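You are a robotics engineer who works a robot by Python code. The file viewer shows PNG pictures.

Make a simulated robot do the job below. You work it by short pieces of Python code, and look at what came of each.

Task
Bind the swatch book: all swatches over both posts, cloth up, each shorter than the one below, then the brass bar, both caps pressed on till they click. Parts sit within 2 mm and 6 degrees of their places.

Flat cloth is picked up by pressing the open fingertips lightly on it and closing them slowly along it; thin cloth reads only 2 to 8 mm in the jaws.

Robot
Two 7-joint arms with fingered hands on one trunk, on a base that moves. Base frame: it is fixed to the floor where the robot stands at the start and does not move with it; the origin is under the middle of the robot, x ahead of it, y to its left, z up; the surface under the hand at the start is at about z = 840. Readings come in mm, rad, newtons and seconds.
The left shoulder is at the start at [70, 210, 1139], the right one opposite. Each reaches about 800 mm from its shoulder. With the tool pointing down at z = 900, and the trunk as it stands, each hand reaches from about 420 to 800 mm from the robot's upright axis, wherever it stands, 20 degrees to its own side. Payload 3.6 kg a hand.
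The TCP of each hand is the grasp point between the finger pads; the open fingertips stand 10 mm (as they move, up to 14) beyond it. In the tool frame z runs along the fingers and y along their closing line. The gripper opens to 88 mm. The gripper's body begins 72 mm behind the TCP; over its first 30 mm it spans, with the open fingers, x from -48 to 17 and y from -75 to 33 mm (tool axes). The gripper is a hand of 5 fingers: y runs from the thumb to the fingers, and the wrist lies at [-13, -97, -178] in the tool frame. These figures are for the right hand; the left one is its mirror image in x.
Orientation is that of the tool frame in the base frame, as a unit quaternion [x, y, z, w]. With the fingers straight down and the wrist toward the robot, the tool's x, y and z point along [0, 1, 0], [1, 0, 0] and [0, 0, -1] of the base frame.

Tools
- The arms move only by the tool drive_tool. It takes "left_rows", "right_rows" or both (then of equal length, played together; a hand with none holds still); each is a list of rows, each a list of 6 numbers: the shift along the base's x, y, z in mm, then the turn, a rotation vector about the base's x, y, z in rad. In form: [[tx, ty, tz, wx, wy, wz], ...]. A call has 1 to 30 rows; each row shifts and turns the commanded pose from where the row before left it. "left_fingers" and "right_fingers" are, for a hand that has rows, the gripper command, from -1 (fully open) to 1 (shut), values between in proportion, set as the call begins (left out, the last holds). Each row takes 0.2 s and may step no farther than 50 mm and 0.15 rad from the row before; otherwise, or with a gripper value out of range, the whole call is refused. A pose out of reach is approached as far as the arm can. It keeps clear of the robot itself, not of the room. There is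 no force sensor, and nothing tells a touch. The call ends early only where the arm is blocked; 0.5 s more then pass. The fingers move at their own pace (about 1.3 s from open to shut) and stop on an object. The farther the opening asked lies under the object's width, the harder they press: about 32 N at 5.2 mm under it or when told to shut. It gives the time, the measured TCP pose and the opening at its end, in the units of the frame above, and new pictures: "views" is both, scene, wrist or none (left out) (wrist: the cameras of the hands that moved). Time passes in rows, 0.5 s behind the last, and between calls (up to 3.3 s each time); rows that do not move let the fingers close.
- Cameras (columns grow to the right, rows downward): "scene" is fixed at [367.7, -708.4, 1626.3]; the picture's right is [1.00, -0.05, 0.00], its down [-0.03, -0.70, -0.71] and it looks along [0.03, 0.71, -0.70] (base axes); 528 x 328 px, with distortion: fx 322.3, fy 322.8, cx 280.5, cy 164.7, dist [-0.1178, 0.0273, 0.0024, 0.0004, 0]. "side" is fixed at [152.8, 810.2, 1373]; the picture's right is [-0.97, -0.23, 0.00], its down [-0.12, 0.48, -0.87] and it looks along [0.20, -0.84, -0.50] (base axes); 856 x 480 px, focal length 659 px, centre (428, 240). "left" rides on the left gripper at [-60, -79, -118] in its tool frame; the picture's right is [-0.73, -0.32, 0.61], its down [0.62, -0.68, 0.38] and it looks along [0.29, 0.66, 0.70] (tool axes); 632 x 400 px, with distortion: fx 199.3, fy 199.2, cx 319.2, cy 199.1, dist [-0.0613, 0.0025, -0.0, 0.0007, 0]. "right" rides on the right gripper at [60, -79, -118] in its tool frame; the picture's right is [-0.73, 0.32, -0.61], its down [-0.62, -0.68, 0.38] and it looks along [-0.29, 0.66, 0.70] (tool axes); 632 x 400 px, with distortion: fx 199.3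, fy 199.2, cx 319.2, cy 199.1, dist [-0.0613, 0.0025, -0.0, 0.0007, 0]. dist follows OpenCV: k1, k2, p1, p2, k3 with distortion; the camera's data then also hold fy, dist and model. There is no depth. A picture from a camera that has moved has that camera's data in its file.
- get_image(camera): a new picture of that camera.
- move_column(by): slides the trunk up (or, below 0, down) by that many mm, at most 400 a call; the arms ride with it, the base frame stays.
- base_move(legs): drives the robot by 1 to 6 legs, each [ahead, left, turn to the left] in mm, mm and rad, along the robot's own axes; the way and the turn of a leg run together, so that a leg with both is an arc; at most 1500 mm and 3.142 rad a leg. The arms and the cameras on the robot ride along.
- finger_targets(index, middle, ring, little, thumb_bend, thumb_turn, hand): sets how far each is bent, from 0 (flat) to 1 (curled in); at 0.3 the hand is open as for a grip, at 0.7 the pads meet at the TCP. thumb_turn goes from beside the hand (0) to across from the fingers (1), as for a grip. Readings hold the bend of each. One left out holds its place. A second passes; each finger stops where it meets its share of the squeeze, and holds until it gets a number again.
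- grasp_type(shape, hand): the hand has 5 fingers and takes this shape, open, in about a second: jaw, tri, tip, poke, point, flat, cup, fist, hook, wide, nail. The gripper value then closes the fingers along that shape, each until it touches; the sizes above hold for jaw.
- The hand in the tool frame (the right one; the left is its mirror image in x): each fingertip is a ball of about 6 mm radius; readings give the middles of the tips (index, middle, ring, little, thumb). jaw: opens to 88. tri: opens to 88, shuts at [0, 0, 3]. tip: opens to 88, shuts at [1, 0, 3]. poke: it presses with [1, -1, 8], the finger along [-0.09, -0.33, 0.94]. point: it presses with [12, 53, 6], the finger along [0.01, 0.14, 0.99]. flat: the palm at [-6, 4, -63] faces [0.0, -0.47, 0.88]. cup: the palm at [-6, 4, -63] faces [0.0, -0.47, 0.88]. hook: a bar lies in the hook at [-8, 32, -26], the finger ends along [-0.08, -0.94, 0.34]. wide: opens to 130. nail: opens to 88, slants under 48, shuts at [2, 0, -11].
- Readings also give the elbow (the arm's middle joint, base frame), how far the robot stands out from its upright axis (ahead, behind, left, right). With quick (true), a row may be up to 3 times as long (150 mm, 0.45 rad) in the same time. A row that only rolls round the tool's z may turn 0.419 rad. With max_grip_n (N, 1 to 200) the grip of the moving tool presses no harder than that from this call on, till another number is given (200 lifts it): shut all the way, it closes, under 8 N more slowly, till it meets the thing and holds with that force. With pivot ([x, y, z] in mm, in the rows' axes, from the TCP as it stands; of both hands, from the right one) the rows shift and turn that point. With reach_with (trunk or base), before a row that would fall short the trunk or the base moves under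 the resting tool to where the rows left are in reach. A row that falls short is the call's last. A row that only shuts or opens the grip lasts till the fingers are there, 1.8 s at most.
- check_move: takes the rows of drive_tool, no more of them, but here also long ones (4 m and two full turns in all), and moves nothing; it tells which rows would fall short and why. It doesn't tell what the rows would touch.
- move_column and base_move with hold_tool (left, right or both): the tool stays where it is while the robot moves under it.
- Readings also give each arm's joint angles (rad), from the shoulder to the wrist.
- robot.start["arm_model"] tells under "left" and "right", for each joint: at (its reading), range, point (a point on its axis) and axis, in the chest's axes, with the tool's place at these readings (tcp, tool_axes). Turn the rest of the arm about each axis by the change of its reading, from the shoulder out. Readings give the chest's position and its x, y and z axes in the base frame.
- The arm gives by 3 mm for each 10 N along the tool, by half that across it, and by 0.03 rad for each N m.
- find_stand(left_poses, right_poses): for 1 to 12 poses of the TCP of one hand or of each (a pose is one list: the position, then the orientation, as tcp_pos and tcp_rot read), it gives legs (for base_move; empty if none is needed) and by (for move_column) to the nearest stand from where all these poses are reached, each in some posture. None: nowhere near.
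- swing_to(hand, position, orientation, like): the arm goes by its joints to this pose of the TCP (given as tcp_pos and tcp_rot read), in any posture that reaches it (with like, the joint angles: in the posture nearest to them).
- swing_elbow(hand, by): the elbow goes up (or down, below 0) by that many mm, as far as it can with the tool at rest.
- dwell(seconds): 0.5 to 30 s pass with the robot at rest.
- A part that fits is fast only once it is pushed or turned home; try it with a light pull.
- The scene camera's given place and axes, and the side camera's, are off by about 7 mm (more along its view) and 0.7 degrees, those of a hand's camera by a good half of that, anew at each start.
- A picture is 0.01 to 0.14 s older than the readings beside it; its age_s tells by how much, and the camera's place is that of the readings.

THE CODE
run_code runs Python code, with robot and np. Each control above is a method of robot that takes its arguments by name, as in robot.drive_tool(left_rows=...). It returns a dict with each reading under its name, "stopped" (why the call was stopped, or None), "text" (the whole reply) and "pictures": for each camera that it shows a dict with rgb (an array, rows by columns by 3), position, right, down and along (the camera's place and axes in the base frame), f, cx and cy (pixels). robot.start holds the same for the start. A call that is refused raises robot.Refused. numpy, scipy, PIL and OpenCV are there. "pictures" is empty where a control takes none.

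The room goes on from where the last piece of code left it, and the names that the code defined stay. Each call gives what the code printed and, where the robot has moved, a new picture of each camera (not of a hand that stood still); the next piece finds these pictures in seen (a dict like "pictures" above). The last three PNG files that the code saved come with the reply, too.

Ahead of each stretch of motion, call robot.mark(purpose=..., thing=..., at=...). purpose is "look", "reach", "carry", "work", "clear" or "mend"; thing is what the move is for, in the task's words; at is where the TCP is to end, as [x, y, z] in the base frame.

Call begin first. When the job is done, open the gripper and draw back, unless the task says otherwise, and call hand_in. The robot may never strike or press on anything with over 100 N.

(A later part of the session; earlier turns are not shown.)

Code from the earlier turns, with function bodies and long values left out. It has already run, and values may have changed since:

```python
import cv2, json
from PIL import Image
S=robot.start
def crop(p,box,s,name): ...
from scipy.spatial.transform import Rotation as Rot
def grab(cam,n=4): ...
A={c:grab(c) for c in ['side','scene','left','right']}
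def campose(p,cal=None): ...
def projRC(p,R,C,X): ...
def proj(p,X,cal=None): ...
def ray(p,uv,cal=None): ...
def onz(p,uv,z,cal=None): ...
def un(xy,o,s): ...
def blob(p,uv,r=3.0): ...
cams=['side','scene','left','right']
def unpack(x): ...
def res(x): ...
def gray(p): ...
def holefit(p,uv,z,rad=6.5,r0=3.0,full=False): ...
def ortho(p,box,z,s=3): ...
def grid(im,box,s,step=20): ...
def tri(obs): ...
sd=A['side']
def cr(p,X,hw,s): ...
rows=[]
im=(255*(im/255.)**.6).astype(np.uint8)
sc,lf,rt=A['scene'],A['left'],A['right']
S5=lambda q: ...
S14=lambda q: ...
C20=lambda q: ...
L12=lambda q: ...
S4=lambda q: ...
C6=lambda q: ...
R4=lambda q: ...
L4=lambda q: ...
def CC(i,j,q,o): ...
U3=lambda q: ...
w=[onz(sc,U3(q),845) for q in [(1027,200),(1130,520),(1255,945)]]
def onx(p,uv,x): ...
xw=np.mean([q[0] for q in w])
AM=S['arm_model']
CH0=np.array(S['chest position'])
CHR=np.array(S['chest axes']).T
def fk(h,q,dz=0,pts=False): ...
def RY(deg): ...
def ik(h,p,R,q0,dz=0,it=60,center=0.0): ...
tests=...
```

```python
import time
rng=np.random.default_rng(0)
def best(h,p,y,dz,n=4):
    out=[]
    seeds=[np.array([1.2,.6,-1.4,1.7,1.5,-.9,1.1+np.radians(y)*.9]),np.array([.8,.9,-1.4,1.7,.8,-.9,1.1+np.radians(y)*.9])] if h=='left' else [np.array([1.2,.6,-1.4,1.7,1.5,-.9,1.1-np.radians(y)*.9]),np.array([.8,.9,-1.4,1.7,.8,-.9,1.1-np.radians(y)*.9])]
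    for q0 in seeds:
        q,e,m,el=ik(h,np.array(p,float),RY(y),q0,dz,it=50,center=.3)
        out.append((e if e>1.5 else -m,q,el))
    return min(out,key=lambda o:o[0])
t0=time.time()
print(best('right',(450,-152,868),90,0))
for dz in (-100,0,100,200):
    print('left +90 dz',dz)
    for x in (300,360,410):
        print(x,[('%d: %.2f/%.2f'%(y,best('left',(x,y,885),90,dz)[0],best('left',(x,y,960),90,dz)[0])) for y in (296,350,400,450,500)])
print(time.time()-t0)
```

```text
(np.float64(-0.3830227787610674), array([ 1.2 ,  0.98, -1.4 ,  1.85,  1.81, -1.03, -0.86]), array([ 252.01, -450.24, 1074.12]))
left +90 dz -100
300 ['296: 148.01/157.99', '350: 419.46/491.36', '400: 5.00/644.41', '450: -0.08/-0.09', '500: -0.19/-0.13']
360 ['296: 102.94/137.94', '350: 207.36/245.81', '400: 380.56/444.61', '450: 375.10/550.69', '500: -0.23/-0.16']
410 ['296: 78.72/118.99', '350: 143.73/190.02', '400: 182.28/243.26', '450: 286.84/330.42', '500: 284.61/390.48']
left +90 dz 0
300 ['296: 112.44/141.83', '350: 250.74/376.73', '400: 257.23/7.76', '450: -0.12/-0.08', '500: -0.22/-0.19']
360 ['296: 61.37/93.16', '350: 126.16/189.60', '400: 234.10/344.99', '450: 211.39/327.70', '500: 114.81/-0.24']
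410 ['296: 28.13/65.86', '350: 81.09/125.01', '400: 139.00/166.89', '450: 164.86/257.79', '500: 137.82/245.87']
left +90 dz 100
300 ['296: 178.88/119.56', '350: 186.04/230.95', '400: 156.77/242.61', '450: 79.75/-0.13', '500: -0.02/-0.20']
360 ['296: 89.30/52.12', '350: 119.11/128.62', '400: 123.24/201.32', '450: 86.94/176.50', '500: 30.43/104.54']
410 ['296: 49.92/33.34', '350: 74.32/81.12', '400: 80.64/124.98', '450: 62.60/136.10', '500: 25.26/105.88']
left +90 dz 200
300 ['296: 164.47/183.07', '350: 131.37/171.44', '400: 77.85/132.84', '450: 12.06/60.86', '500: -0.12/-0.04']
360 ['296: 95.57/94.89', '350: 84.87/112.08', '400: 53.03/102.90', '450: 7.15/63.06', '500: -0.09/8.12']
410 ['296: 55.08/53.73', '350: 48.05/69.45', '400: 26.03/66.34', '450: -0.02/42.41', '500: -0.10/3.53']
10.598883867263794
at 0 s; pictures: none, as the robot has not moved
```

```python
def rows_from(p0,y0,wps):
    rows=[]; p=np.array(p0,float); y=y0
    for w in wps:
        q=np.array(w[:3],float); rows.append(list(q-p)+[0,0,np.radians(w[3]-y)]); p=q; y=w[3]
    return [[float(v) for v in r] for r in rows]
def chk(wps,by=0,h='left',p0=None,y0=0):
    wps=[(w[0],w[1]-by,w[2],w[3]) for w in wps]
    r=robot.check_move(**{h+'_rows':rows_from(S[h+'_tcp_pos'] if p0 is None else p0,y0,wps)})
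    return r
r=chk([(556,38,940,-90),(556,38,868,-90),(556,38,960,-90),(340,296,970,90),(340,296,885,90)],-200)
print(r)
for by in (0,-100,-150,-200,-250):
    for nm,pk,xb in [('grey',(556,38),340),('purple',(607,101),380),('green',(381,43),398)]:
        r=chk([(*pk,940,-90),(*pk,868,-90),(*pk,960,-90),((pk[0]+xb)/2,200,980,0),(xb,296,970,90),(xb,296,885,90)],by)
        print(by,nm,r['text'][:400])
```

```text
{'stopped': None, 'text': 'every row is in reach\nleft fingertips at the last pose, as now bent (base frame): [[344.0, 545.0, 884.0], [330.0, 546.0, 883.0], [316.0, 546.0, 886.0], [303.0, 544.0, 902.0], [339.0, 446.0, 885.0]]', 'every row is in reach': '', 'left fingertips at the last pose, as now bent (base frame)': [[344.0, 545.0, 884.0], [330.0, 546.0, 883.0], [316.0, 546.0, 886.0], [303.0, 544.0, 902.0], [339.0, 446.0, 885.0]], 'pictures': {}}
0 grey left hand would fall short: row 5, 6 (row 5: joint 3, 4, 6 at its end (1 is at the shoulder); short by 63.0 mm and 0.663 rad; another posture of the arm reaches the last pose; with reach_with the robot looks for a place from which the rows are in reach)
left fingertips at the last pose, as now bent (base frame): [[344.0, 345.0, 884.0], [330.0, 346.0, 883.0], [316.0, 346.0, 886.0], [303.0, 344.0, 9
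0 purple left hand would fall short: row 5, 6 (row 5: joint 3, 6 at its end (1 is at the shoulder); short by 50.0 mm and 0.524 rad; another posture of the arm reaches the last pose; with reach_with the robot looks for a place from which the rows are in reach)
left fingertips at the last pose, as now bent (base frame): [[384.0, 345.0, 884.0], [370.0, 346.0, 883.0], [356.0, 346.0, 886.0], [343.0, 344.0, 902.
0 green left hand would fall short: row 4, 5, 6 (row 4: joint 4 at its end (1 is at the shoulder); short by 53.0 mm and 0.541 rad; another posture of the arm reaches the last pose; with reach_with the robot looks for a place from which the rows are in reach)
left fingertips at the last pose, as now bent (base frame): [[402.0, 345.0, 884.0], [388.0, 346.0, 883.0], [374.0, 346.0, 886.0], [361.0, 344.0, 902.
-100 grey left hand would fall short: row 5, 6 (row 5: joint 3, 6 at its end (1 is at the shoulder); short by 99.0 mm and 1.065 rad; another posture of the arm reaches the last pose; with reach_with the robot looks for a place from which the rows are in reach)
left fingertips at the last pose, as now bent (base frame): [[344.0, 445.0, 884.0], [330.0, 446.0, 883.0], [316.0, 446.0, 886.0], [303.0, 444.0, 902.
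-100 purple left hand would fall short: row 5, 6 (row 5: joint 3, 6 at its end (1 is at the shoulder); short by 81.0 mm and 0.838 rad; another posture of the arm reaches the last pose; with reach_with the robot looks for a place from which the rows are in reach)
left fingertips at the last pose, as now bent (base frame): [[384.0, 445.0, 884.0], [370.0, 446.0, 883.0], [356.0, 446.0, 886.0], [343.0, 444.0, 902.
-100 green left hand would fall short: row 5 (row 5: joint 4, 6 at its end (1 is at the shoulder); short by 78.0 mm and 1.257 rad; another posture of the arm reaches the last pose; with reach_with the robot looks for a place from which the rows are in reach)
left fingertips at the last pose, as now bent (base frame): [[402.0, 445.0, 884.0], [388.0, 446.0, 883.0], [374.0, 446.0, 886.0], [361.0, 444.0, 902.0],
-150 grey every row is in reach
left fingertips at the last pose, as now bent (base frame): [[344.0, 495.0, 884.0], [330.0, 496.0, 883.0], [316.0, 496.0, 886.0], [303.0, 494.0, 902.0], [339.0, 396.0, 885.0]]
-150 purple left hand would fall short: row 5, 6 (row 5: joint 3, 6 at its end (1 is at the shoulder); short by 84.0 mm and 0.873 rad; another posture of the arm reaches the last pose; with reach_with the robot looks for a place from which the rows are in reach)
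left fingertips at the last pose, as now bent (base frame): [[384.0, 495.0, 884.0], [370.0, 496.0, 883.0], [356.0, 496.0, 886.0], [343.0, 494.0, 902.
-150 green every row is in reach
left fingertips at the last pose, as now bent (base frame): [[402.0, 495.0, 884.0], [388.0, 496.0, 883.0], [374.0, 496.0, 886.0], [361.0, 494.0, 902.0], [397.0, 396.0, 885.0]]
-200 grey every row is in reach
left fingertips at the last pose, as now bent (base frame): [[344.0, 545.0, 884.0], [330.0, 546.0, 883.0], [316.0, 546.0, 886.0], [303.0, 544.0, 902.0], [339.0, 446.0, 885.0]]
-200 purple every row is in reach
left fingertips at the last pose, as now bent (base frame): [[384.0, 545.0, 884.0], [370.0, 546.0, 883.0], [356.0, 546.0, 886.0], [343.0, 544.0, 902.0], [379.0, 446.0, 885.0]]
-200 green every row is in reach
left fingertips at the last pose, as now bent (base frame): [[402.0, 545.0, 884.0], [388.0, 546.0, 883.0], [374.0, 546.0, 886.0], [361.0, 544.0, 902.0], [397.0, 446.0, 885.0]]
-250 grey every row is in reach
left fingertips at the last pose, as now bent (base frame): [[344.0, 595.0, 884.0], [330.0, 596.0, 883.0], [316.0, 596.0, 886.0], [303.0, 594.0, 902.0], [339.0, 496.0, 885.0]]
-250 purple left hand would fall short: row 1, 2, 3 (row 1: joint 5, 6 at its end (1 is at the shoulder); short by 12.0 mm and 0.07 rad; another posture of the arm reaches the last pose; with reach_with the robot looks for a place from which the rows are in reach)
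left fingertips at the last pose, as now bent (base frame): [[384.0, 595.0, 884.0], [370.0, 596.0, 883.0], [356.0, 596.0, 886.0], [343.0, 594.0, 90
-250 green every row is in reach
left fingertips at the last pose, as now bent (base frame): [[402.0, 595.0, 884.0], [388.0, 596.0, 883.0], [374.0, 596.0, 886.0], [361.0, 594.0, 902.0], [397.0, 496.0, 885.0]]
at 0 s; pictures: scene, side
```

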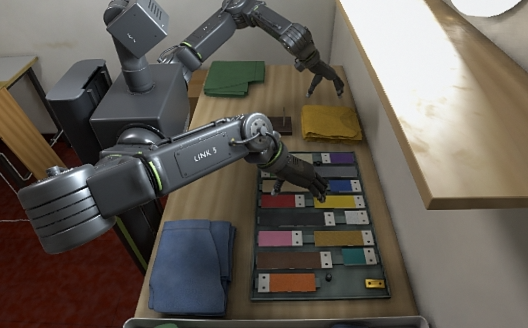

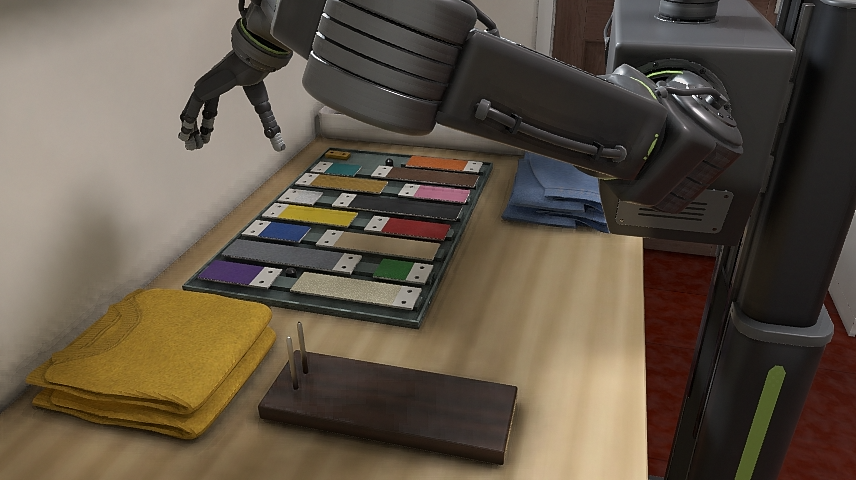

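```python
for by in (-180,-200,-220):
  for nm,pk,xb,yp,yb in [('black',(450,-152),340,-90,-90),('brown',(430,-282),348,-90,-90),('ochre',(560,-221),352,-90,-90),('yellow',(570,-92),358,-90,-90),('orange',(405,-345),372,-90,90),('cream',(431,104),356,-90,90),('blue',(600,-27),385,-90,-90),('teal',(590,-280),388,-90,-90),('white',(605,-152),395,-90,-90),('barEnds',(628,-357),430,-5,-90),('barSide',(628,-357),430,-95,0),('cap2',(512,-332),430,-45,-45)]:
    r=chk([(*pk,940,yp),(*pk,868,yp),(*pk,960,yp),((pk[0]+xb)/2,200,980,(yp+yb)/2),(xb,296,970,yb),(xb,296,885,yb),(xb,296,970,yb)],by)
    print(by,nm,r['text'].split('\n')[0][:170])
for x in (340,398):
  for z in (885,970):
    sols=[]
    for k in range(14):
        lo,hi=np.array(AM['left']['range']).T
        q,e,m,el=ik('left',np.array([x,496,z]),RY(90),rng.uniform(lo,hi),0,it=70,center=.3)
        if e<1: sols.append((round(m,2),tuple(el.round()),q))
    print(x,z); 
    for s in sorted(sols,key=lambda s:-s[0])[:6]: print('   ',s[0],np.array(s[1]),s[2])
```

```text
-180 black left hand would fall short: row 5, 6, 7 (row 5: joint 3, 6 at its end (1 is at the shoulder); short by 113.0 mm and 0.0 rad; another posture of the arm reaches the last p
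-180 brown left hand would fall short: row 4, 5, 6, 7 (row 4: joint 3, 6 at its end (1 is at the shoulder); short by 9.0 mm and 0.0 rad; another posture of the arm reaches the last 
-180 ochre left hand would fall short: row 5, 6, 7 (row 5: joint 3, 6 at its end (1 is at the shoulder); short by 98.0 mm and 0.0 rad; another posture of the arm reaches the last po
-180 yellow left hand would fall short: row 5, 6, 7 (row 5: joint 3, 6 at its end (1 is at the shoulder); short by 95.0 mm and 0.0 rad; another posture of the arm reaches the last po
-180 orange every row is in reach
-180 cream every row is in reach
-180 blue left hand would fall short: row 5, 6, 7 (row 5: joint 3, 6 at its end (1 is at the shoulder); short by 79.0 mm and 0.0 rad; another posture of the arm reaches the last po
-180 teal left hand would fall short: row 5, 6, 7 (row 5: joint 3, 6 at its end (1 is at the shoulder); short by 79.0 mm and 0.0 rad; another posture of the arm reaches the last po
-180 white left hand would fall short: row 5, 6, 7 (row 5: joint 3, 6 at its end (1 is at the shoulder); short by 72.0 mm and 0.0 rad; another posture of the arm reaches the last po
-180 barEnds left hand would fall short: row 2, 5, 6, 7 (row 2: joint 2 at its end (1 is at the shoulder); short by 17.0 mm and 0.0 rad; another posture of the arm reaches the last po
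-180 barSide left hand would fall short: row 1, 2, 3, 4 (row 1: the arm is stretched; short by 46.0 mm and 0.209 rad; another posture of the arm reaches the last pose; with reach_with
-180 cap2 every row is in reach
-200 black left hand would fall short: row 4, 5, 6, 7 (row 4: joint 3, 6 at its end (1 is at the shoulder); short by 18.0 mm and 0.0 rad; another posture of the arm reaches the last
-200 brown left hand would fall short: row 4, 5, 6, 7 (row 4: joint 3, 6 at its end (1 is at the shoulder); short by 26.0 mm and 0.0 rad; another posture of the arm reaches the last
-200 ochre left hand would fall short: row 5, 6, 7 (row 5: joint 3, 6 at its end (1 is at the shoulder); short by 118.0 mm and 0.0 rad; another posture of the arm reaches the last p
-200 yellow left hand would fall short: row 5, 6, 7 (row 5: joint 3, 6 at its end (1 is at the shoulder); short by 113.0 mm and 0.0 rad; another posture of the arm reaches the last p
-200 orange every row is in reach
-200 cream every row is in reach
-200 blue left hand would fall short: row 5, 6, 7 (row 5: joint 3, 6 at its end (1 is at the shoulder); short by 109.0 mm and 0.0 rad; another posture of the arm reaches the last p
-200 teal left hand would fall short: row 5, 6, 7 (row 5: joint 3, 6 at its end (1 is at the shoulder); short by 105.0 mm and 0.0 rad; another posture of the arm reaches the last p
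-200 white left hand would fall short: row 5, 6, 7 (row 5: joint 3, 6 at its end (1 is at the shoulder); short by 108.0 mm and 0.0 rad; another posture of the arm reaches the last p
-200 barEnds left hand would fall short: row 5, 6, 7 (row 5: joint 3, 6 at its end (1 is at the shoulder); short by 34.0 mm and 0.175 rad; the last pose is in reach with the trunk mov
-200 barSide left hand would fall short: row 1, 2, 3, 4 (row 1: the arm is stretched; short by 36.0 mm and 0.175 rad; another posture of the arm reaches the last pose; with reach_with
-200 cap2 every row is in reach
-220 black left hand would fall short: row 4, 5, 6, 7 (row 4: joint 3, 6 at its end (1 is at the shoulder); short by 35.0 mm and 0.0 rad; another posture of the arm reaches the last
-220 brown left hand would fall short: row 4, 5, 6, 7 (row 4: joint 3, 6 at its end (1 is at the shoulder); short by 44.0 mm and 0.0 rad; another posture of the arm reaches the last
-220 ochre left hand would fall short: row 5, 6, 7 (row 5: joint 3, 6 at its end (1 is at the shoulder); short by 141.0 mm and 0.0 rad; another posture of the arm reaches the last p
-220 yellow left hand would fall short: row 5, 6, 7 (row 5: joint 3, 6 at its end (1 is at the shoulder); short by 132.0 mm and 0.017 rad; another posture of the arm reaches the last
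-220 orange every row is in reach
-220 cream every row is in reach
-220 blue left hand would fall short: row 5, 6, 7 (row 5: joint 3, 6 at its end (1 is at the shoulder); short by 145.0 mm and 0.0 rad; the last pose is in reach with the trunk move
-220 teal left hand would fall short: row 5, 6, 7 (row 5: joint 3, 6 at its end (1 is at the shoulder); short by 141.0 mm and 0.0 rad; the last pose is in reach with the trunk move
-220 white left hand would fall short: row 4, 5, 6, 7 (row 4: joint 3, 6 at its end (1 is at the shoulder); short by 7.0 mm and 0.0 rad; the last pose is in reach with the trunk mov
-220 barEnds left hand would fall short: row 5, 6, 7 (row 5: joint 3, 6 at its end (1 is at the shoulder); short by 44.0 mm and 0.227 rad; the last pose is in reach with the trunk mov
-220 barSide left hand would fall short: row 1, 2, 3 (row 1: the arm is stretched; short by 28.0 mm and 0.14 rad; another posture of the arm reaches the last pose; with reach_with the
-220 cap2 every row is in reach
340 885
    0.33 [ 158.  462. 1293.] [-0.37  2.21 -0.34  2.18 -2.    1.09 -0.63]
    0.25 [ 352.  184. 1260.] [ 2.04 -0.15  2.27  2.18  2.16  0.24  2.28]
    0.24 [ 353.  182. 1257.] [ 2.02 -0.16  2.26  2.18 -1.01 -0.25 -0.83]
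    0.23 [ 141.  477. 1274.] [-0.31  2.11 -0.34  2.18  1.11 -1.18  2.46]
    0.22 [ 343.  206. 1282.] [ 2.12 -0.08  2.35  2.18 -0.63 -0.15 -1.28]
    0.05 [ 308.  271. 1325.] [ 2.31  0.14  2.51  2.18 -2.15  0.24  0.08]
340 970
    0.24 [ 105.  448. 1331.] [-0.05  2.29 -0.4   2.21  1.36 -1.18  2.27]
    0.24 [ 105.  448. 1331.] [-0.05  2.29 -0.4   2.21  1.36 -1.18  2.27]
    0.24 [ 109.  442. 1338.] [-0.07  2.32 -0.41  2.21 -1.77  1.14 -0.86]
    0.22 [ 278.  211. 1367.] [ 2.47 -0.06  2.35  2.21 -0.45  0.09 -1.68]
    0.17 [ 265.  228. 1377.] [ 2.52 -0.    2.39  2.21  2.12 -0.14  2.  ]
    0.17 [ 265.  228. 1377.] [ 2.52 -0.    2.39  2.21  2.12 -0.14  2.  ]
398 885
    0.32 [ 198.  451. 1281.] [-0.58  2.24 -0.1   1.98 -1.87  1.09 -0.72]
    0.26 [ 187.  464. 1268.] [-0.57  2.17 -0.06  1.98  1.24 -1.16  2.4 ]
    0.26 [ 187.  464. 1268.] [-0.57  2.17 -0.06  1.98  1.24 -1.16  2.4 ]
398 970
    0.23 [ 154.  443. 1322.] [-0.29  2.3  -0.17  2.02  1.44 -1.18  2.22]
    0.17 [ 296.  206. 1348.] [ 2.38 -0.08  2.4   2.02 -0.17  0.23 -1.88]
    0.04 [ 271.  247. 1370.] [ 2.5   0.07  2.52  2.02  2.28 -0.33  1.87]
    0.0 [ 353.  116. 1214.] [ 1.85 -0.4   1.84  2.01 -1.76 -0.68  0.02]
at 0 s; pictures: scene, side
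```

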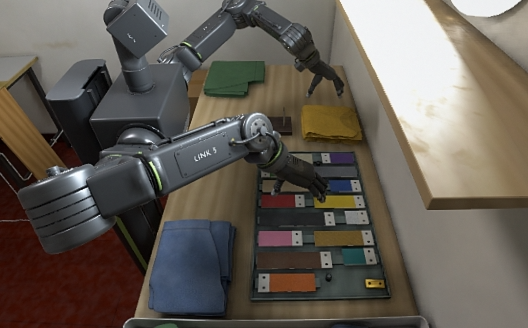

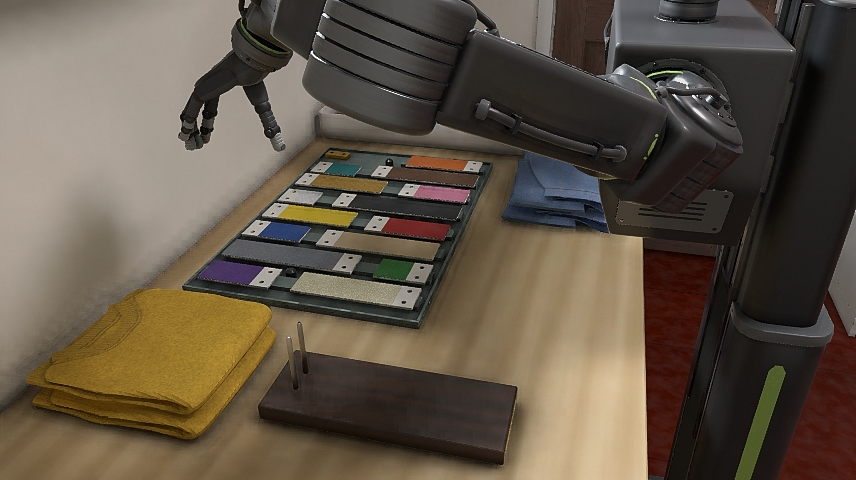

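```python
def rotm(a,th):
    a=np.asarray(a,float); th=np.asarray(th,float)
    K=np.zeros(a.shape[:-1]+(3,3)); K[...,0,1]=-a[...,2];K[...,0,2]=a[...,1];K[...,1,0]=a[...,2];K[...,1,2]=-a[...,0];K[...,2,0]=-a[...,1];K[...,2,1]=a[...,0]
    return np.eye(3)+np.sin(th)[...,None,None]*K+(1-np.cos(th))[...,None,None]*(K@K)
def nrm(v): v=np.array(v,float); return v/np.linalg.norm(v,axis=-1,keepdims=True)
def sub1(a,u,v):
    up=u-(u@a)[...,None]*a; vp=v-(v@a)[...,None]*a
    return np.arctan2(np.cross(up,vp)@a,(up*vp).sum(-1))
def dec3(R,a1,a2,a3):
    v=R@a3; c=v@a1
    Aa=a1@(a3-(a3@a2)*a2); B=a1@np.cross(a2,a3); Cc=(a3@a2)*(a1@a2)
    ph=np.arctan2(B,Aa); d=np.arccos(np.clip((c-Cc)/np.hypot(Aa,B),-1,1)); out=[]
    for sg in (1,-1):
        t2=ph+sg*d; R2=rotm(a2,t2); t1=sub1(a1,R2@a3,v); R1=rotm(a1,t1)
        R3=np.swapaxes(R1@R2,-1,-2)@R; t3=sub1(a3,np.broadcast_to(a2,v.shape),R3@a2)
        out.append(np.stack([t1,t2,t3],-1))
    return out
PSI=np.radians(np.arange(-180,180,5.))
def aik(h,p,R):
    # p (N,3), R (N,3,3) in chest axes -> q (N,4,npsi,7), margin, elbow
    m=AM[h]; a=nrm(m['axis']); P=np.array(m['point']); at=np.array(m['at']); lo,hi=np.array(m['range']).T
    Sh,E,W0=P[1],P[3],P[5]; T0=np.array(m['tool_axes']).T
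    wl=T0.T@(W0-np.array(m['tcp'])); W=p+R@wl; D=np.linalg.norm(W-Sh,axis=1)
    g=np.linspace(0.3,hi[3]+.3,300); Wg=rotm(a[3],g-at[3])@(W0-E)+E; Dg=np.linalg.norm(Wg-Sh,axis=1)
    q4=np.interp(-D,-Dg,g); far=D>Dg[0]
    R4=rotm(a[3],q4-at[3]); w1=nrm(R4@(W0-E)+E-Sh); u=nrm(W-Sh)
    e1=nrm((E-Sh)-((E-Sh)@w1.T)[:,None]*w1); e2=nrm(np.array([0,0,1.])-u[:,2:3]*u)
    F1=np.stack([w1,e1,np.cross(w1,e1)],-1); F2=np.stack([u,e2,np.cross(u,e2)],-1)
    R123=rotm(u[:,None,:]*np.ones((1,len(PSI),1)),PSI[None]*np.ones((len(p),1)))@(F2@np.swapaxes(F1,1,2))[:,None]
    R567=np.swapaxes(R123@R4[:,None],-1,-2)@(R@T0.T)[:,None]
    qs=[]
    for s in dec3(R123,*a[:3]):
        for w in dec3(R567,*a[4:]):
            q=np.concatenate([s,np.broadcast_to((q4-at[3])[:,None,None],s.shape[:2]+(1,)),w],-1)+at
            mid=(lo+hi)/2; q=(q-mid+np.pi)%(2*np.pi)-np.pi+mid; qs.append(q)
    q=np.stack(qs,1); mg=np.minimum(q-lo,hi-q).min(-1); mg=np.minimum(mg,(q4-.3)[:,None,None]); mg[far]=-1
    return q,mg,R123@(E-Sh)+Sh
def tochest(poses,stand):
    bx,by,hd,dz=stand; Rb=Rot.from_euler('z',hd,degrees=True).as_matrix()
    p=np.array([Rb.T@(np.array(w[:3],float)-[bx+5.4,by,1138+dz]) for w in poses]); R=np.array([Rb.T@RY(w[3]) for w in poses])
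    return p,R
q,mg,el=aik('left',*tochest([(340,296,885,90),(450,-152,868,-90)],(0,-200,0,0)))
for i in range(2):
  for f in range(4):
    k=mg[i,f].argmax(); print(f,mg[i,f,k].round(2),q[i,f,k],np.degrees(PSI[k]))
q,mg,el=aik('right',*tochest([(450,-152,868,90)],(0,0,0,0)))
for f in range(4):
    k=mg[0,f].argmax(); print(f,mg[0,f,k].round(2),q[0,f,k],np.degrees(PSI[k]))
SW=[('black',450,-152,340,0),('grey',545,38,350,1),('brown',440,-283,356,0),('tan',445,-21,356,0),('cream',431,104,356,1),('ochre',565,-221,356,0),('yellow',570,-92,358,0),('orange',405,-345,372,1),('red',405,-83,375,0),('pink',392,-215,380,0),('purple',607,101,388,1),('blue',600,-27,385,0),('teal',590,-280,388,0),('green',385,43,398,1),('white',605,-152,395,0)]
def evalstand(h,stand):
    poses=[]
    for n,x,y,xb,rev in SW:
        for yp in (-90,90):
            yb=-yp if rev else yp
            poses+=[(x,y,868,yp),(x,y,920,yp),(xb,296,885,yb),(xb,296,960,yb)]
    q,mg,el=aik(h,*tochest(poses,stand))
    return mg.max(-1).reshape(len(SW),2,4,4)   # swatch, pick yaw, pose, family
t0=time.time(); e=evalstand('left',(0,0,0,0)); print(time.time()-t0)
```

```text
0 0.32 [-0.37  2.24 -0.36  2.19 -2.    1.06 -0.61] -35.0
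1 0.32 [-0.37  2.24 -0.36  2.19  1.14 -1.06  2.53] -35.0
2 0.26 [ 2.08 -0.12  2.31  2.19  2.31  0.2   2.1 ] 45.0
3 0.26 [ 2.08 -0.12  2.31  2.19 -0.83 -0.2  -1.05] 45.0
0 -0.07 [-1.22  2.6   0.8   1.85 -0.75  0.42  2.18] -55.0
1 -0.07 [-1.22  2.6   0.8   1.85  2.4  -0.42 -0.96] -55.0
2 0.52 [ 1.64  0.69 -1.96  1.85 -1.21  0.66  2.49] -75.0
3 0.66 [ 1.56  0.71 -1.85  1.85  1.85 -0.73 -0.62] -80.0
0 0.1 [-1.04  2.47  0.49  1.87 -0.29  0.5   1.59] 45.0
1 0.07 [-1.08  2.41  0.58  1.87  2.68 -0.52 -1.41] 50.0
2 0.58 [ 1.55  0.98 -1.84  1.87 -1.14  0.84  2.2 ] 80.0
3 0.58 [ 1.55  0.98 -1.84  1.87  2.   -0.84 -0.94] 80.0
0.08171463012695312
at 0 s; pictures: none, as the robot has not moved
```

```python
import itertools
RES={}
t0=time.time()
for st in itertools.product((-60,0,30),(-250,-200,-150,-100,-50,0,50,100),(-15,0,15,30),(0,80,160,240)):
    if st[0]==30 and st[2]!=0: continue
    RES[st]={h:evalstand(h,st) for h in ('left','right')}
    if time.time()-t0>100: print('cut',st); break
def summ(st):
    o={}
    for h in ('left','right'):
        e=RES[st][h]
        o[h+'_same']=e.min(2).max(1)            # swatch,family
        o[h+'_any']=e.max(3).min(2).max(1)      # swatch
    return o
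L=[]
for st in RES:
    o=summ(st)
    l1=o['left_same'].min(0).max(); r1=o['right_same'].min(0).max()
    b1=max(np.maximum(o['left_same'][:,i],o['right_same'][:,j]).min() for i in range(4) for j in range(4))
    L.append((st,l1,r1,b1,o['left_any'].min(),np.maximum(o['left_any'],o['right_any']).min()))
for k,nm in [(1,'left one family'),(2,'right one family'),(3,'both one family'),(4,'left any'),(5,'both any')]:
    print(nm,[(l[0],round(float(l[k]),2)) for l in sorted(L,key=lambda l:-l[k])[:8]])
```

```text
left one family [((0, -150, -15, 160), 0.18), ((0, -200, -15, 160), 0.15), ((0, -200, -15, 80), 0.12), ((0, -150, -15, 80), 0.12), ((30, -150, 0, 0), 0.12), ((30, -200, 0, 160), 0.11), ((-60, -150, -15, 0), 0.11), ((30, -150, 0, 80), 0.1)]
right one family [((0, 50, 30, 160), 0.02), ((0, 100, 30, 160), 0.01), ((-60, 50, 30, 80), 0.01), ((0, 100, 30, 80), 0.0), ((0, 100, 30, 240), -0.01), ((0, 100, 30, 0), -0.02), ((0, 50, 30, 80), -0.03), ((-60, 50, 30, 0), -0.03)]
both one family [((0, -150, -15, 160), 0.18), ((0, -200, -15, 160), 0.15), ((0, -200, -15, 80), 0.12), ((0, -150, -15, 80), 0.12), ((30, -150, 0, 0), 0.12), ((30, -200, 0, 160), 0.11), ((-60, -150, -15, 0), 0.11), ((30, -150, 0, 80), 0.1)]
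left any [((0, -150, -15, 160), 0.27), ((0, -200, -15, 160), 0.2), ((0, -150, 0, 0), 0.19), ((30, -200, 0, 80), 0.18), ((0, -200, -15, 80), 0.17), ((30, -150, 0, 80), 0.16), ((0, -150, -15, 80), 0.14), ((30, -200, 0, 160), 0.12)]
both any [((0, -150, -15, 160), 0.27), ((0, -200, -15, 160), 0.2), ((0, -150, 0, 0), 0.19), ((30, -200, 0, 80), 0.18), ((0, -200, -15, 80), 0.17), ((30, -150, 0, 80), 0.16), ((0, -150, -15, 80), 0.14), ((30, -200, 0, 160), 0.12)]
at 0 s; pictures: none, as the robot has not moved
```

```python
R2={}
t0=time.time()
for st in itertools.product((-80,-40,0),(-200,-150,-100,-50,0,50),(-15,-25,-35,-45),(0,60,120,180,240)):
    R2[st]=evalstand('left',st)
L=[]
for st,e in R2.items():
    s=e.min(2).max(1); L.append((st,s.min(0).max(),s.min(0).argmax(),e.max(3).min(2).max(1).min()))
for l in sorted(L,key=lambda l:-l[1])[:14]: print(l)
for l in sorted(L,key=lambda l:-l[3])[:6]: print(l)
st=sorted(L,key=lambda l:-l[1])[0][0]
e=R2[st]
for i,s in enumerate(SW): print(s[0],'pick-90',e[i,0].T.round(2).tolist(),'\n      pick+90',e[i,1].T.round(2).tolist())
```

```text
((0, -150, -25, 240), np.float64(0.26624481920819715), np.int64(2), np.float64(0.26624481920819715))
((-40, -100, -35, 180), np.float64(0.2645225759672157), np.int64(2), np.float64(0.2739817655962242))
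((-40, -150, -35, 240), np.float64(0.2170011771176008), np.int64(2), np.float64(0.2170011771176008))
((0, -150, -35, 240), np.float64(0.21092397639198301), np.int64(2), np.float64(0.3117309367213097))
((0, -150, -25, 180), np.float64(0.20659594394084868), np.int64(2), np.float64(0.2878747684431393))
((-40, -50, -45, 180), np.float64(0.20448641462034045), np.int64(2), np.float64(0.20448641462034045))
((-40, -150, -25, 120), np.float64(0.1886588250292247), np.int64(2), np.float64(0.27603027037873984))
((0, -100, -25, 180), np.float64(0.18504673408880512), np.int64(2), np.float64(0.18504673408880512))
((0, -100, -35, 180), np.float64(0.18410410480320616), np.int64(2), np.float64(0.18410410480320616))
((0, -50, -45, 240), np.float64(0.17957316366779796), np.int64(2), np.float64(0.272253055312659))
((0, -150, -35, 180), np.float64(0.17365722426043728), np.int64(2), np.float64(0.28983894781793085))
((-40, -150, -25, 180), np.float64(0.17287593059245276), np.int64(2), np.float64(0.19883403816814615))
((0, -150, -25, 120), np.float64(0.17260830923144566), np.int64(2), np.float64(0.17260830923144566))
((-40, -100, -25, 120), np.float64(0.17248110452500276), np.int64(2), np.float64(0.17248110452500276))
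((0, -100, -35, 240), np.float64(0.15851636245199074), np.int64(2), np.float64(0.3201257501034278))
((0, -150, -35, 240), np.float64(0.21092397639198301), np.int64(2), np.float64(0.3117309367213097))
((0, -150, -35, 180), np.float64(0.17365722426043728), np.int64(2), np.float64(0.28983894781793085))
((0, -150, -25, 180), np.float64(0.20659594394084868), np.int64(2), np.float64(0.2878747684431393))
((-40, -150, -25, 120), np.float64(0.1886588250292247), np.int64(2), np.float64(0.27603027037873984))
((-40, -100, -35, 180), np.float64(0.2645225759672157), np.int64(2), np.float64(0.2739817655962242))
black pick-90 [[-0.21, -0.21, 0.26, 0.5], [-0.21, -0.21, 0.01, 0.15], [0.67, 0.54, 0.48, 0.41], [0.91, 0.73, 0.22, 0.1]] 
      pick+90 [[-0.58, -0.45, 0.1, 0.31], [-0.58, -0.45, -0.02, 0.21], [0.1, 0.11, 0.24, 0.28], [-0.05, 0.01, 0.35, 0.38]]
grey pick-90 [[-0.3, -0.26, -0.17, 0.34], [-0.3, -0.26, -0.12, 0.22], [0.75, 0.75, 0.28, 0.28], [0.63, 0.63, 0.35, 0.38]] 
      pick+90 [[-0.38, -0.32, 0.16, 0.49], [-0.38, -0.32, -0.01, 0.14], [0.18, 0.12, 0.47, 0.43], [0.13, 0.11, 0.23, 0.07]]
brown pick-90 [[-0.38, -0.36, 0.23, 0.48], [-0.38, -0.36, -0.01, 0.14], [0.5, 0.38, 0.46, 0.4], [0.96, 0.88, 0.25, 0.07]] 
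      pick+90 [[-0.79, -0.67, -0.02, 0.36], [-0.79, -0.67, -0.02, 0.22], [0.01, 0.03, 0.29, 0.29], [0.01, -0.08, 0.34, 0.4]]
tan pick-90 [[-0.09, -0.07, 0.23, 0.48], [-0.09, -0.07, -0.01, 0.14], [0.89, 0.71, 0.46, 0.4], [0.89, 0.71, 0.25, 0.07]] 
      pick+90 [[-0.46, -0.32, -0.02, 0.36], [-0.46, -0.32, -0.02, 0.22], [0.12, 0.08, 0.29, 0.29], [0.04, 0.05, 0.34, 0.4]]
cream pick-90 [[-0.01, -0.09, -0.02, 0.36], [-0.01, -0.09, -0.02, 0.22], [0.9, 0.84, 0.29, 0.29], [0.69, 0.51, 0.34, 0.4]] 
      pick+90 [[-0.29, -0.28, 0.23, 0.48], [-0.29, -0.28, -0.01, 0.14], [0.16, 0.06, 0.46, 0.4], [0.08, 0.06, 0.25, 0.07]]
ochre pick-90 [[-0.59, -0.4, 0.23, 0.48], [-0.59, -0.4, -0.01, 0.14], [0.69, 0.85, 0.46, 0.4], [0.69, 0.85, 0.25, 0.07]] 
      pick+90 [[-1.0, -0.67, -0.02, 0.36], [-1.0, -0.67, -0.02, 0.22], [-1.0, 0.0, 0.29, 0.29], [-1.0, 0.0, 0.34, 0.4]]
yellow pick-90 [[-0.48, -0.36, 0.27, 0.48], [-0.48, -0.36, -0.01, 0.14], [0.79, 0.81, 0.46, 0.39], [0.72, 0.75, 0.25, 0.07]] 
      pick+90 [[-0.6, -0.43, 0.05, 0.37], [-0.6, -0.43, 0.05, 0.22], [0.15, 0.12, 0.3, 0.28], [0.15, 0.12, 0.35, 0.4]]
orange pick-90 [[-0.44, -0.43, -0.08, 0.42], [-0.44, -0.43, -0.08, 0.23], [0.44, 0.41, 0.33, 0.31], [0.82, 0.86, 0.38, 0.39]] 
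      pick+90 [[-1.0, -0.86, 0.22, 0.46], [-1.0, -0.86, -0.03, 0.12], [-1.0, -0.07, 0.43, 0.39], [-1.0, -0.07, 0.29, 0.09]]
red pick-90 [[-0.06, -0.07, 0.26, 0.45], [-0.06, -0.07, -0.04, 0.12], [0.74, 0.56, 0.43, 0.36], [0.74, 0.56, 0.31, 0.1]] 
      pick+90 [[-0.51, -0.39, -0.01, 0.43], [-0.51, -0.39, -0.01, 0.23], [0.13, 0.08, 0.34, 0.33], [0.13, 0.08, 0.38, 0.39]]
pink pick-90 [[-0.17, -0.17, 0.17, 0.45], [-0.17, -0.17, -0.05, 0.11], [0.52, 0.39, 0.42, 0.3], [0.8, 0.62, 0.33, 0.11]] 
      pick+90 [[-0.65, -0.56, 0.12, 0.45], [-0.65, -0.56, 0.12, 0.23], [0.11, 0.1, 0.35, 0.35], [0.06, 0.1, 0.38, 0.4]]
purple pick-90 [[-1.0, -0.54, 0.04, 0.46], [-1.0, -0.54, 0.04, 0.24], [-1.0, 0.45, 0.38, 0.33], [-1.0, 0.37, 0.37, 0.42]] 
      pick+90 [[-0.53, -0.38, 0.22, 0.44], [-0.53, -0.38, -0.04, 0.11], [0.34, 0.29, 0.4, 0.37], [0.33, 0.29, 0.32, 0.11]]
blue pick-90 [[-0.57, -0.43, 0.17, 0.44], [-0.57, -0.43, -0.04, 0.11], [0.56, 0.69, 0.41, 0.33], [0.56, 0.59, 0.33, 0.11]] 
      pick+90 [[-0.61, -0.41, 0.15, 0.46], [-0.61, -0.41, 0.14, 0.24], [0.2, 0.15, 0.37, 0.32], [0.2, 0.15, 0.37, 0.41]]
teal pick-90 [[-0.74, -0.51, 0.22, 0.44], [-0.74, -0.51, -0.04, 0.11], [0.27, 0.61, 0.4, 0.37], [0.27, 0.61, 0.32, 0.11]] 
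      pick+90 [[-1.0, -1.0, 0.04, 0.46], [-1.0, -1.0, 0.04, 0.24], [-1.0, -1.0, 0.38, 0.33], [-1.0, -1.0, 0.37, 0.42]]
green pick-90 [[0.08, -0.03, 0.08, 0.47], [0.08, -0.03, 0.08, 0.25], [0.77, 0.6, 0.36, 0.34], [0.77, 0.6, 0.39, 0.42]] 
      pick+90 [[-0.39, -0.33, 0.15, 0.42], [-0.39, -0.33, -0.04, 0.12], [0.11, 0.03, 0.38, 0.24], [0.11, 0.03, 0.31, 0.12]]
white pick-90 [[-0.66, -0.44, 0.12, 0.42], [-0.66, -0.44, -0.06, 0.12], [0.5, 0.77, 0.39, 0.27], [0.5, 0.71, 0.31, 0.12]] 
      pick+90 [[-1.0, -0.59, 0.02, 0.47], [-1.0, -0.59, 0.02, 0.25], [-1.0, 0.08, 0.4, 0.34], [-1.0, 0.06, 0.38, 0.42]]
at 0 s; pictures: none, as the robot has not moved
```

```python
def chk2(wps,stand):
    bx,by,hd,dz=stand; Rb=Rot.from_euler('z',hd,degrees=True).as_matrix()
    w2=[tuple(Rb.T@(np.array(w[:3],float)-[bx,by,dz]))+(w[3]-hd,) for w in wps]
    t=robot.check_move(left_rows=rows_from(S['left_tcp_pos'],0,w2))['text'].split('\n')[0]
    return 'ok' if t.startswith('every') else t[t.find('row'):t.find('rad')+3]
SWD={s[0]:s for s in SW}
def cyc(n,n2=None):
    _,x,y,xb,rev=SWD[n]; yb=90 if rev else -90
    w=[(x,y,900,-90),(x,y,868,-90),(x,y,900,-90),(xb,200,960,yb-(20 if rev else 0)),(xb,296,955,yb),(xb,296,880,yb),(xb,296,955,yb)]
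    if n2: w+=cyc(n2)
    return w
t0=time.time()
for st in [(0,-150,-25,240),(0,-150,-25,180),(-40,-100,-35,180),(0,-150,-15,160),(0,-150,-25,120),(0,-150,0,0),(0,-200,-15,120)]:
    print(st)
    for a,b in [('black','grey'),('grey','brown'),('cream','ochre'),('orange','red'),('purple','blue'),('green','white'),('teal','green')]:
        try: print('  ',a,b,chk2(cyc(a,b),st))
        except robot.Refused as e: print('  ',a,b,'refused',str(e)[:100])
    print(time.time()-t0)
    if time.time()-t0>150: break
```

```text
(0, -150, -25, 240)
   black grey ok
   grey brown row 4, 5, 6, 7, 8, 11, 13, 14 (row 4: joint 5 at its end (1 is at the shoulder); short by 108.0 mm and 1.169 rad
   cream ochre ok
   orange red ok
   purple blue row 4, 5, 6, 7, 8, 9, 10, 11 (row 4: joint 1, 5 at its end (1 is at the shoulder); short by 89.0 mm and 1.012 rad
   green white row 4, 5, 6, 7, 8, 13, 14 (row 4: joint 1, 5 at its end (1 is at the shoulder); short by 133.0 mm and 2.182 rad
   teal green row 6, 7, 11, 12, 13, 14 (row 6: joint 3, 5 at its end (1 is at the shoulder); short by 64.0 mm and 0.0 rad
7.969748497009277
(0, -150, -25, 180)
   black grey ok
   grey brown ok
   cream ochre row 4, 5, 6, 7, 8, 9, 10, 11 (row 4: joint 1, 5 at its end (1 is at the shoulder); short by 35.0 mm and 0.768 rad
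   orange red row 4, 5, 6, 7, 8 (row 4: joint 6 at its end (1 is at the shoulder); short by 266.0 mm and 1.361 rad
   purple blue row 13 (row 13: joint 3, 5 at its end (1 is at the shoulder); short by 6.0 mm and 0.0 rad
   green white row 13 (row 13: joint 3, 5 at its end (1 is at the shoulder); short by 11.0 mm and 0.0 rad
   teal green row 6, 11, 12, 13, 14 (row 6: joint 3, 5 at its end (1 is at the shoulder); short by 4.0 mm and 0.0 rad
18.278610706329346
(-40, -100, -35, 180)
   black grey ok
   grey brown ok
   cream ochre row 4, 5, 6, 7, 8, 9, 10, 11 (row 4: joint 1, 5 at its end (1 is at the shoulder); short by 41.0 mm and 0.89 rad
   orange red row 4, 5, 6, 7, 8 (row 4: joint 3, 6 at its end (1 is at the shoulder); short by 247.0 mm and 1.257 rad
   purple blue row 4, 5, 6, 7, 8, 9, 10, 11 (row 4: joint 1, 5 at its end (1 is at the shoulder); short by 81.0 mm and 0.925 rad
   green white row 4, 5, 6, 7, 8, 9, 10, 11 (row 4: joint 1, 5 at its end (1 is at the shoulder); short by 57.0 mm and 0.995 rad
   teal green row 11, 12, 13, 14 (row 11: joint 1, 5 at its end (1 is at the shoulder); short by 57.0 mm and 0.995 rad
28.161811590194702
(0, -150, -15, 160)
   black grey row 11 (row 11: joint 6 at its end (1 is at the shoulder); short by 35.0 mm and 0.384 rad
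   grey brown row 4, 8, 9, 10, 11, 12, 13, 14 (row 4: joint 6 at its end (1 is at the shoulder); short by 35.0 mm and 0.384 rad
   cream ochre ok
   orange red row 4, 5, 6 (row 4: joint 3, 4, 6 at its end (1 is at the shoulder); short by 221.0 mm and 1.134 rad
   purple blue row 4, 8, 9, 10, 11 (row 4: joint 6 at its end (1 is at the shoulder); short by 26.0 mm and 0.279 rad
   green white row 8, 9, 10, 11 (row 8: joint 1, 2 at its end (1 is at the shoulder); short by 164.0 mm and 1.03 rad
   teal green ok
38.73428463935852
(0, -150, -25, 120)
   black grey row 11, 12 (row 11: joint 4 at its end (1 is at the shoulder); short by 74.0 mm and 0.785 rad
   grey brown row 4, 5, 8, 9, 10, 11 (row 4: joint 4 at its end (1 is at the shoulder); short by 77.0 mm and 0.82 rad
   cream ochre row 4, 5 (row 4: joint 4 at its end (1 is at the shoulder); short by 47.0 mm and 0.96 rad
   orange red row 4, 5, 6, 7, 8 (row 4: joint 4 at its end (1 is at the shoulder); short by 337.0 mm and 1.71 rad
   purple blue ok
   green white row 4 (row 4: joint 4 at its end (1 is at the shoulder); short by 67.0 mm and 1.117 rad
   teal green row 11 (row 11: joint 4 at its end (1 is at the shoulder); short by 65.0 mm and 1.082 rad
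47.558629512786865
(0, -150, 0, 0)
   black grey row 8, 9, 11, 12, 13, 14 (row 8: joint 6 at its end (1 is at the shoulder); short by 269.0 mm and 0.0 rad
   grey brown row 4, 5, 6, 7, 8 (row 4: joint 3, 4, 6 at its end (1 is at the shoulder); short by 65.0 mm and 0.698 rad
   cream ochre row 4, 5, 6, 7, 8, 9, 10, 11, 12, 13, 14 (row 4: joint 4 at its end (1 is at the shoulder); short by 53.0 mm and 1.082 rad
   orange red row 4, 5, 6, 7, 8, 12 (row 4: joint 4 at its end (1 is at the shoulder); short by 251.0 mm and 1.274 rad
   purple blue row 4, 5, 6, 7, 8, 12, 13, 14 (row 4: joint 3, 6 at its end (1 is at the shoulder); short by 46.0 mm and 0.489 rad
   green white row 4, 5, 6, 7, 8, 12, 14 (row 4: joint 4 at its end (1 is at the shoulder); short by 67.0 mm and 1.134 rad
   teal green row 5, 6, 7, 8, 11, 12, 13, 14 (row 5: joint 6 at its end (1 is at the shoulder); short by 67.0 mm and 0.0 rad
56.19791865348816
(0, -200, -15, 120)
   black grey ok
   grey brown row 8 (row 8: joint 4 at its end (1 is at the shoulder); short by 421.0 mm and 2.251 rad
   cream ochre ok
   orange red row 4, 5, 6 (row 4: joint 4 at its end (1 is at the shoulder); short by 306.0 mm and 1.553 rad
   purple blue ok
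   green white ok
   teal green ok
61.68458127975464
at 0 s; pictures: scene, side
```

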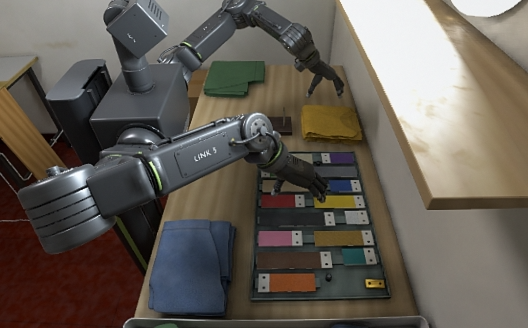

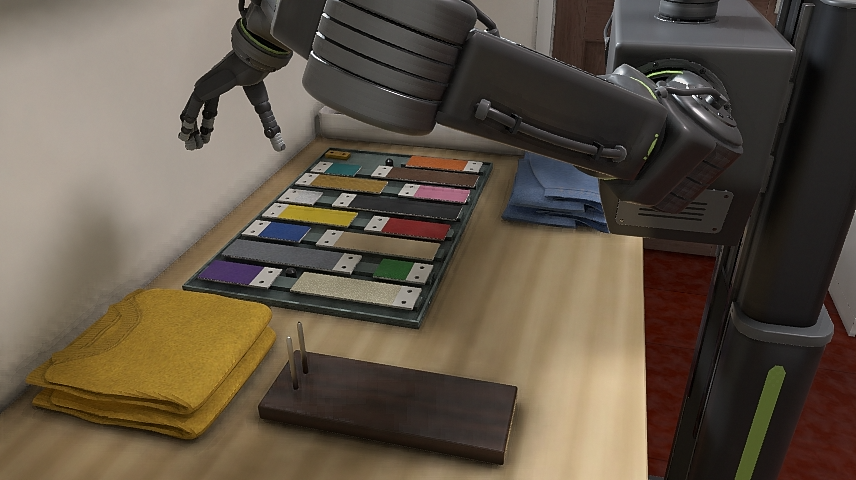

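```python
def show(pose,stand,h='left'):
    q,mg,el=aik(h,*tochest([pose],stand))
    Rb=Rot.from_euler('z',stand[2],degrees=True).as_matrix()
    for f in range(4):
        ok=mg[0,f]>0.1
        if not ok.any(): continue
        ks=np.where(ok)[0]; segs=np.split(ks,np.where(np.diff(ks)>1)[0]+1)
        for sg in segs:
            k=sg[mg[0,f,sg].argmax()]
            print('   fam',f,'psi',np.degrees(PSI[sg[[0,-1]]]),'best',round(np.degrees(PSI[k])),mg[0,f,k].round(2),q[0,f,k],(Rb@el[0,k]+[stand[0],stand[1],1138+stand[3]]).round())
for st in [(0,-150,-25,240),(0,-200,-15,120)]:
    print(st)
    for ps in [(545,38,868,-90),(440,-283,868,-90),(356,296,885,-90),(356,296,955,-90),(356,296,885,90),(356,296,955,90)]:
        print(ps); show(ps,st)
```

```text
(0, -150, -25, 240)
(545, 38, 868, -90)
   fam 2 psi [-130.  -35.] best -55 0.75 [ 0.87  1.1  -1.76  1.13 -0.46  0.66  1.2 ] [ 372.  196. 1268.]
   fam 3 psi [-130.  -55.] best -75 0.63 [ 0.48  1.07 -1.12  1.13  2.22 -0.78 -1.72] [ 340.  208. 1234.]
(440, -283, 868, -90)
   fam 2 psi [-180.  -95.] best -140 0.5 [ 0.31  0.38 -0.73  1.44 -2.25  0.91  2.45] [ 291.   54. 1107.]
   fam 2 psi [-65. -60.] best -60 0.29 [ 1.25  0.45 -2.28  1.44 -2.51  0.1  -2.41] [ 438.    2. 1270.]
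   fam 2 psi [-50. -50.] best -50 0.12 [ 1.33  0.37 -2.44  1.44  2.6   0.09 -1.11] [ 443.  -22. 1288.]
   fam 2 psi [165. 175.] best 175 0.16 [ 0.11 -0.07 -0.09  1.44 -2.63  1.25  2.  ] [ 197.  -37. 1078.]
   fam 3 psi [-180.  -50.] best -95 0.96 [ 0.83  0.59 -1.59  1.44  1.13 -0.46 -0.25] [ 393.   60. 1194.]
   fam 3 psi [165. 175.] best 175 0.16 [ 0.11 -0.07 -0.09  1.44  0.51 -1.25 -1.14] [ 197.  -37. 1078.]
(356, 296, 885, -90)
   fam 0 psi [-15. -15.] best -15 0.23 [2.59 1.69 2.34 1.12 0.04 0.96 0.38] [ 267.  292. 1320.]
   fam 2 psi [-80.   0.] best -15 0.46 [-0.56  1.46 -0.8   1.12  0.04  0.96  0.38] [ 267.  292. 1320.]
   fam 3 psi [-80. -40.] best -65 0.25 [-0.9   1.02  0.29  1.12  2.2  -1.16 -2.28] [ 171.  297. 1261.]
(356, 296, 955, -90)
   fam 0 psi [-75. -70.] best -75 0.12 [ 2.    2.2  -2.44  1.37 -1.08  1.27  1.05] [ 131.  307. 1288.]
   fam 0 psi [-35.  15.] best -15 0.48 [ 0.57  1.73 -1.92  1.37  0.05  0.93  0.41] [ 262.  300. 1391.]
   fam 1 psi [-75. -70.] best -75 0.12 [ 2.    2.2  -2.44  1.37  2.06 -1.27 -2.09] [ 131.  307. 1288.]
   fam 1 psi [-35. -35.] best -35 0.1 [ 1.38  1.86 -2.44  1.37  2.76 -0.97 -2.46] [ 210.  315. 1370.]
   fam 2 psi [ 0. 20.] best 5 0.36 [2.44 1.37 2.21 1.37 0.47 0.99 0.15] [ 313.  274. 1395.]
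(356, 296, 885, 90)
   fam 2 psi [-180. -165.] best -180 0.2 [-0.07 -0.17  1.21  1.83  2.66  1.19 -2.28] [ 130.   -7. 1071.]
   fam 2 psi [-60. -25.] best -25 0.29 [ 0.49  1.53 -1.79  1.83 -2.57  1.03 -0.13] [ 292.  283. 1339.]
   fam 2 psi [ 90. 105.] best 100 0.21 [0.96 0.02 2.28 1.83 2.65 0.59 2.74] [ 380.  -62. 1187.]
   fam 2 psi [140. 175.] best 175 0.21 [-0.   -0.19  1.28  1.83  2.64  1.16 -2.35] [ 144.  -20. 1072.]
   fam 3 psi [-180. -160.] best -180 0.22 [-0.07 -0.17  1.21  1.83 -0.48 -1.2   0.86] [ 130.   -7. 1071.]
   fam 3 psi [-65. -35.] best -40 0.14 [-1.02  1.37 -0.12  1.83  0.51 -1.14  2.81] [ 241.  301. 1319.]
   fam 3 psi [ 85. 175.] best 105 0.34 [ 0.91 -0.02  2.22  1.83 -0.53 -0.62 -0.3 ] [ 367.  -69. 1175.]
(356, 296, 955, 90)
   fam 0 psi [-45.   5.] best -15 0.36 [-0.53  1.82 -0.83  2.05 -2.5   0.96 -0.01] [ 319.  268. 1417.]
   fam 1 psi [-45. -35.] best -40 0.22 [ 1.15  1.81 -2.24  2.05  0.59 -1.19  2.78] [ 231.  310. 1381.]
   fam 1 psi [5. 5.] best 5 0.11 [-1.04  2.06 -0.54  2.05  0.6  -0.78 -2.83] [ 381.  212. 1422.]
   fam 2 psi [-15. -10.] best -15 0.26 [ 2.61  1.32  2.31  2.05 -2.5   0.96 -0.01] [ 319.  268. 1417.]
   fam 2 psi [ 80. 110.] best 100 0.29 [1.07 0.   2.18 2.05 2.57 0.74 2.71] [ 397.  -75. 1216.]
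   fam 2 psi [145. 165.] best 155 0.18 [ 0.3  -0.23  1.53  2.05  2.57  1.22 -2.73] [ 217.  -64. 1087.]
   fam 3 psi [ 65. 165.] best 100 0.39 [ 1.07  0.    2.18  2.05 -0.58 -0.74 -0.43] [ 397.  -75. 1216.]
(0, -200, -15, 120)
(545, 38, 868, -90)
   fam 2 psi [-110.  -50.] best -65 0.57 [ 1.31  1.17 -1.93  1.34 -0.72  0.84  1.49] [ 323.  213. 1211.]
   fam 3 psi [-110.  -55.] best -70 0.54 [ 1.17  1.18 -1.74  1.34  2.32 -0.88 -1.6 ] [ 316.  216. 1199.]
(440, -283, 868, -90)
   fam 2 psi [-145. -100.] best -125 0.3 [ 0.6   0.55 -0.99  1.76 -2.09  1.06  2.7 ] [ 319.   77. 1041.]
   fam 2 psi [-50. -50.] best -50 0.12 [ 1.67  0.39 -2.45  1.76 -1.96  0.09 -2.79] [ 427.    7. 1264.]
   fam 3 psi [-145.  -50.] best -90 0.76 [ 1.14  0.65 -1.71  1.76  1.26 -0.62 -0.19] [ 390.   83. 1147.]
(356, 296, 885, -90)
   fam 0 psi [-65.  10.] best -20 0.33 [-0.34  1.79 -0.9   1.29 -0.03  1.08  0.52] [ 229.  272. 1293.]
   fam 1 psi [-65. -40.] best -50 0.23 [ 1.36  1.76 -2.15  1.29  2.55 -1.18 -2.28] [ 163.  291. 1250.]
   fam 2 psi [-20.  30.] best -15 0.23 [2.64 1.32 2.33 1.29 0.06 1.08 0.46] [ 241.  267. 1297.]
(356, 296, 955, -90)
   fam 0 psi [-60.  20.] best -20 0.28 [-0.1   1.97 -1.1   1.43 -0.02  1.14  0.56] [ 217.  264. 1351.]
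   fam 1 psi [-60. -40.] best -45 0.19 [ 0.69  1.89 -1.51  1.43  2.67 -1.21 -2.27] [ 157.  287. 1312.]
   fam 1 psi [5. 5.] best 5 0.11 [-0.63  2.11 -0.96  1.43 -2.71 -1.2  -2.89] [ 282.  228. 1360.]
   fam 2 psi [-10.  20.] best -5 0.26 [2.7  1.09 2.15 1.43 0.25 1.16 0.37] [ 256.  243. 1360.]
   fam 3 psi [5. 5.] best 5 0.11 [ 2.51  1.03  2.18  1.43 -2.71 -1.2  -2.89] [ 282.  228. 1360.]
(356, 296, 885, 90)
   fam 0 psi [-60.  15.] best -20 0.47 [-0.53  2.   -0.69  2.04 -2.35  0.9  -0.24] [ 266.  244. 1343.]
   fam 1 psi [-55. -20.] best -40 0.3 [ 0.19  1.82 -1.18  2.04  0.76 -1.11  2.64] [ 200.  279. 1308.]
   fam 1 psi [10. 15.] best 10 0.12 [-0.98  2.36 -0.6   2.04  0.68 -0.59 -2.88] [ 357.  159. 1352.]
   fam 2 psi [-25. -20.] best -25 0.18 [ 2.74  1.2   2.39  2.04 -2.35  0.95 -0.31] [ 250.  254. 1336.]
   fam 2 psi [ 60. 105.] best 80 0.41 [1.39 0.05 2.15 2.04 2.45 0.61 2.45] [ 417.  -53. 1189.]
   fam 3 psi [-25. -20.] best -25 0.17 [ 2.74  1.2   2.39  2.04  0.79 -0.95  2.83] [ 250.  254. 1336.]
   fam 3 psi [ 35. 145.] best 80 0.42 [ 1.39  0.05  2.15  2.04 -0.69 -0.61 -0.69] [ 417.  -53. 1189.]
(356, 296, 955, 90)
   fam 0 psi [-55.   5.] best -35 0.34 [ 0.11  2.06 -1.05  2.17 -2.23  1.05 -0.54] [ 194.  259. 1380.]
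   fam 1 psi [-55. -15.] best -35 0.34 [ 0.11  2.06 -1.05  2.17  0.91 -1.05  2.6 ] [ 194.  259. 1380.]
   fam 2 psi [-15.  25.] best -10 0.25 [ 2.71  0.85  2.32  2.17 -2.24  0.73 -0.23] [ 275.  199. 1419.]
   fam 2 psi [ 50. 110.] best 60 0.34 [1.78 0.16 2.15 2.17 2.45 0.46 2.09] [ 424.  -20. 1306.]
   fam 3 psi [-15. -15.] best -15 0.16 [ 2.8   0.9   2.29  2.17  0.92 -0.79  2.84] [ 259.  213. 1414.]
   fam 3 psi [ 15. 130.] best 50 0.34 [ 1.91  0.24  2.21  2.17 -0.47 -0.37 -1.37] [ 416.    7. 1339.]
at 0 s; pictures: none, as the robot has not moved
```

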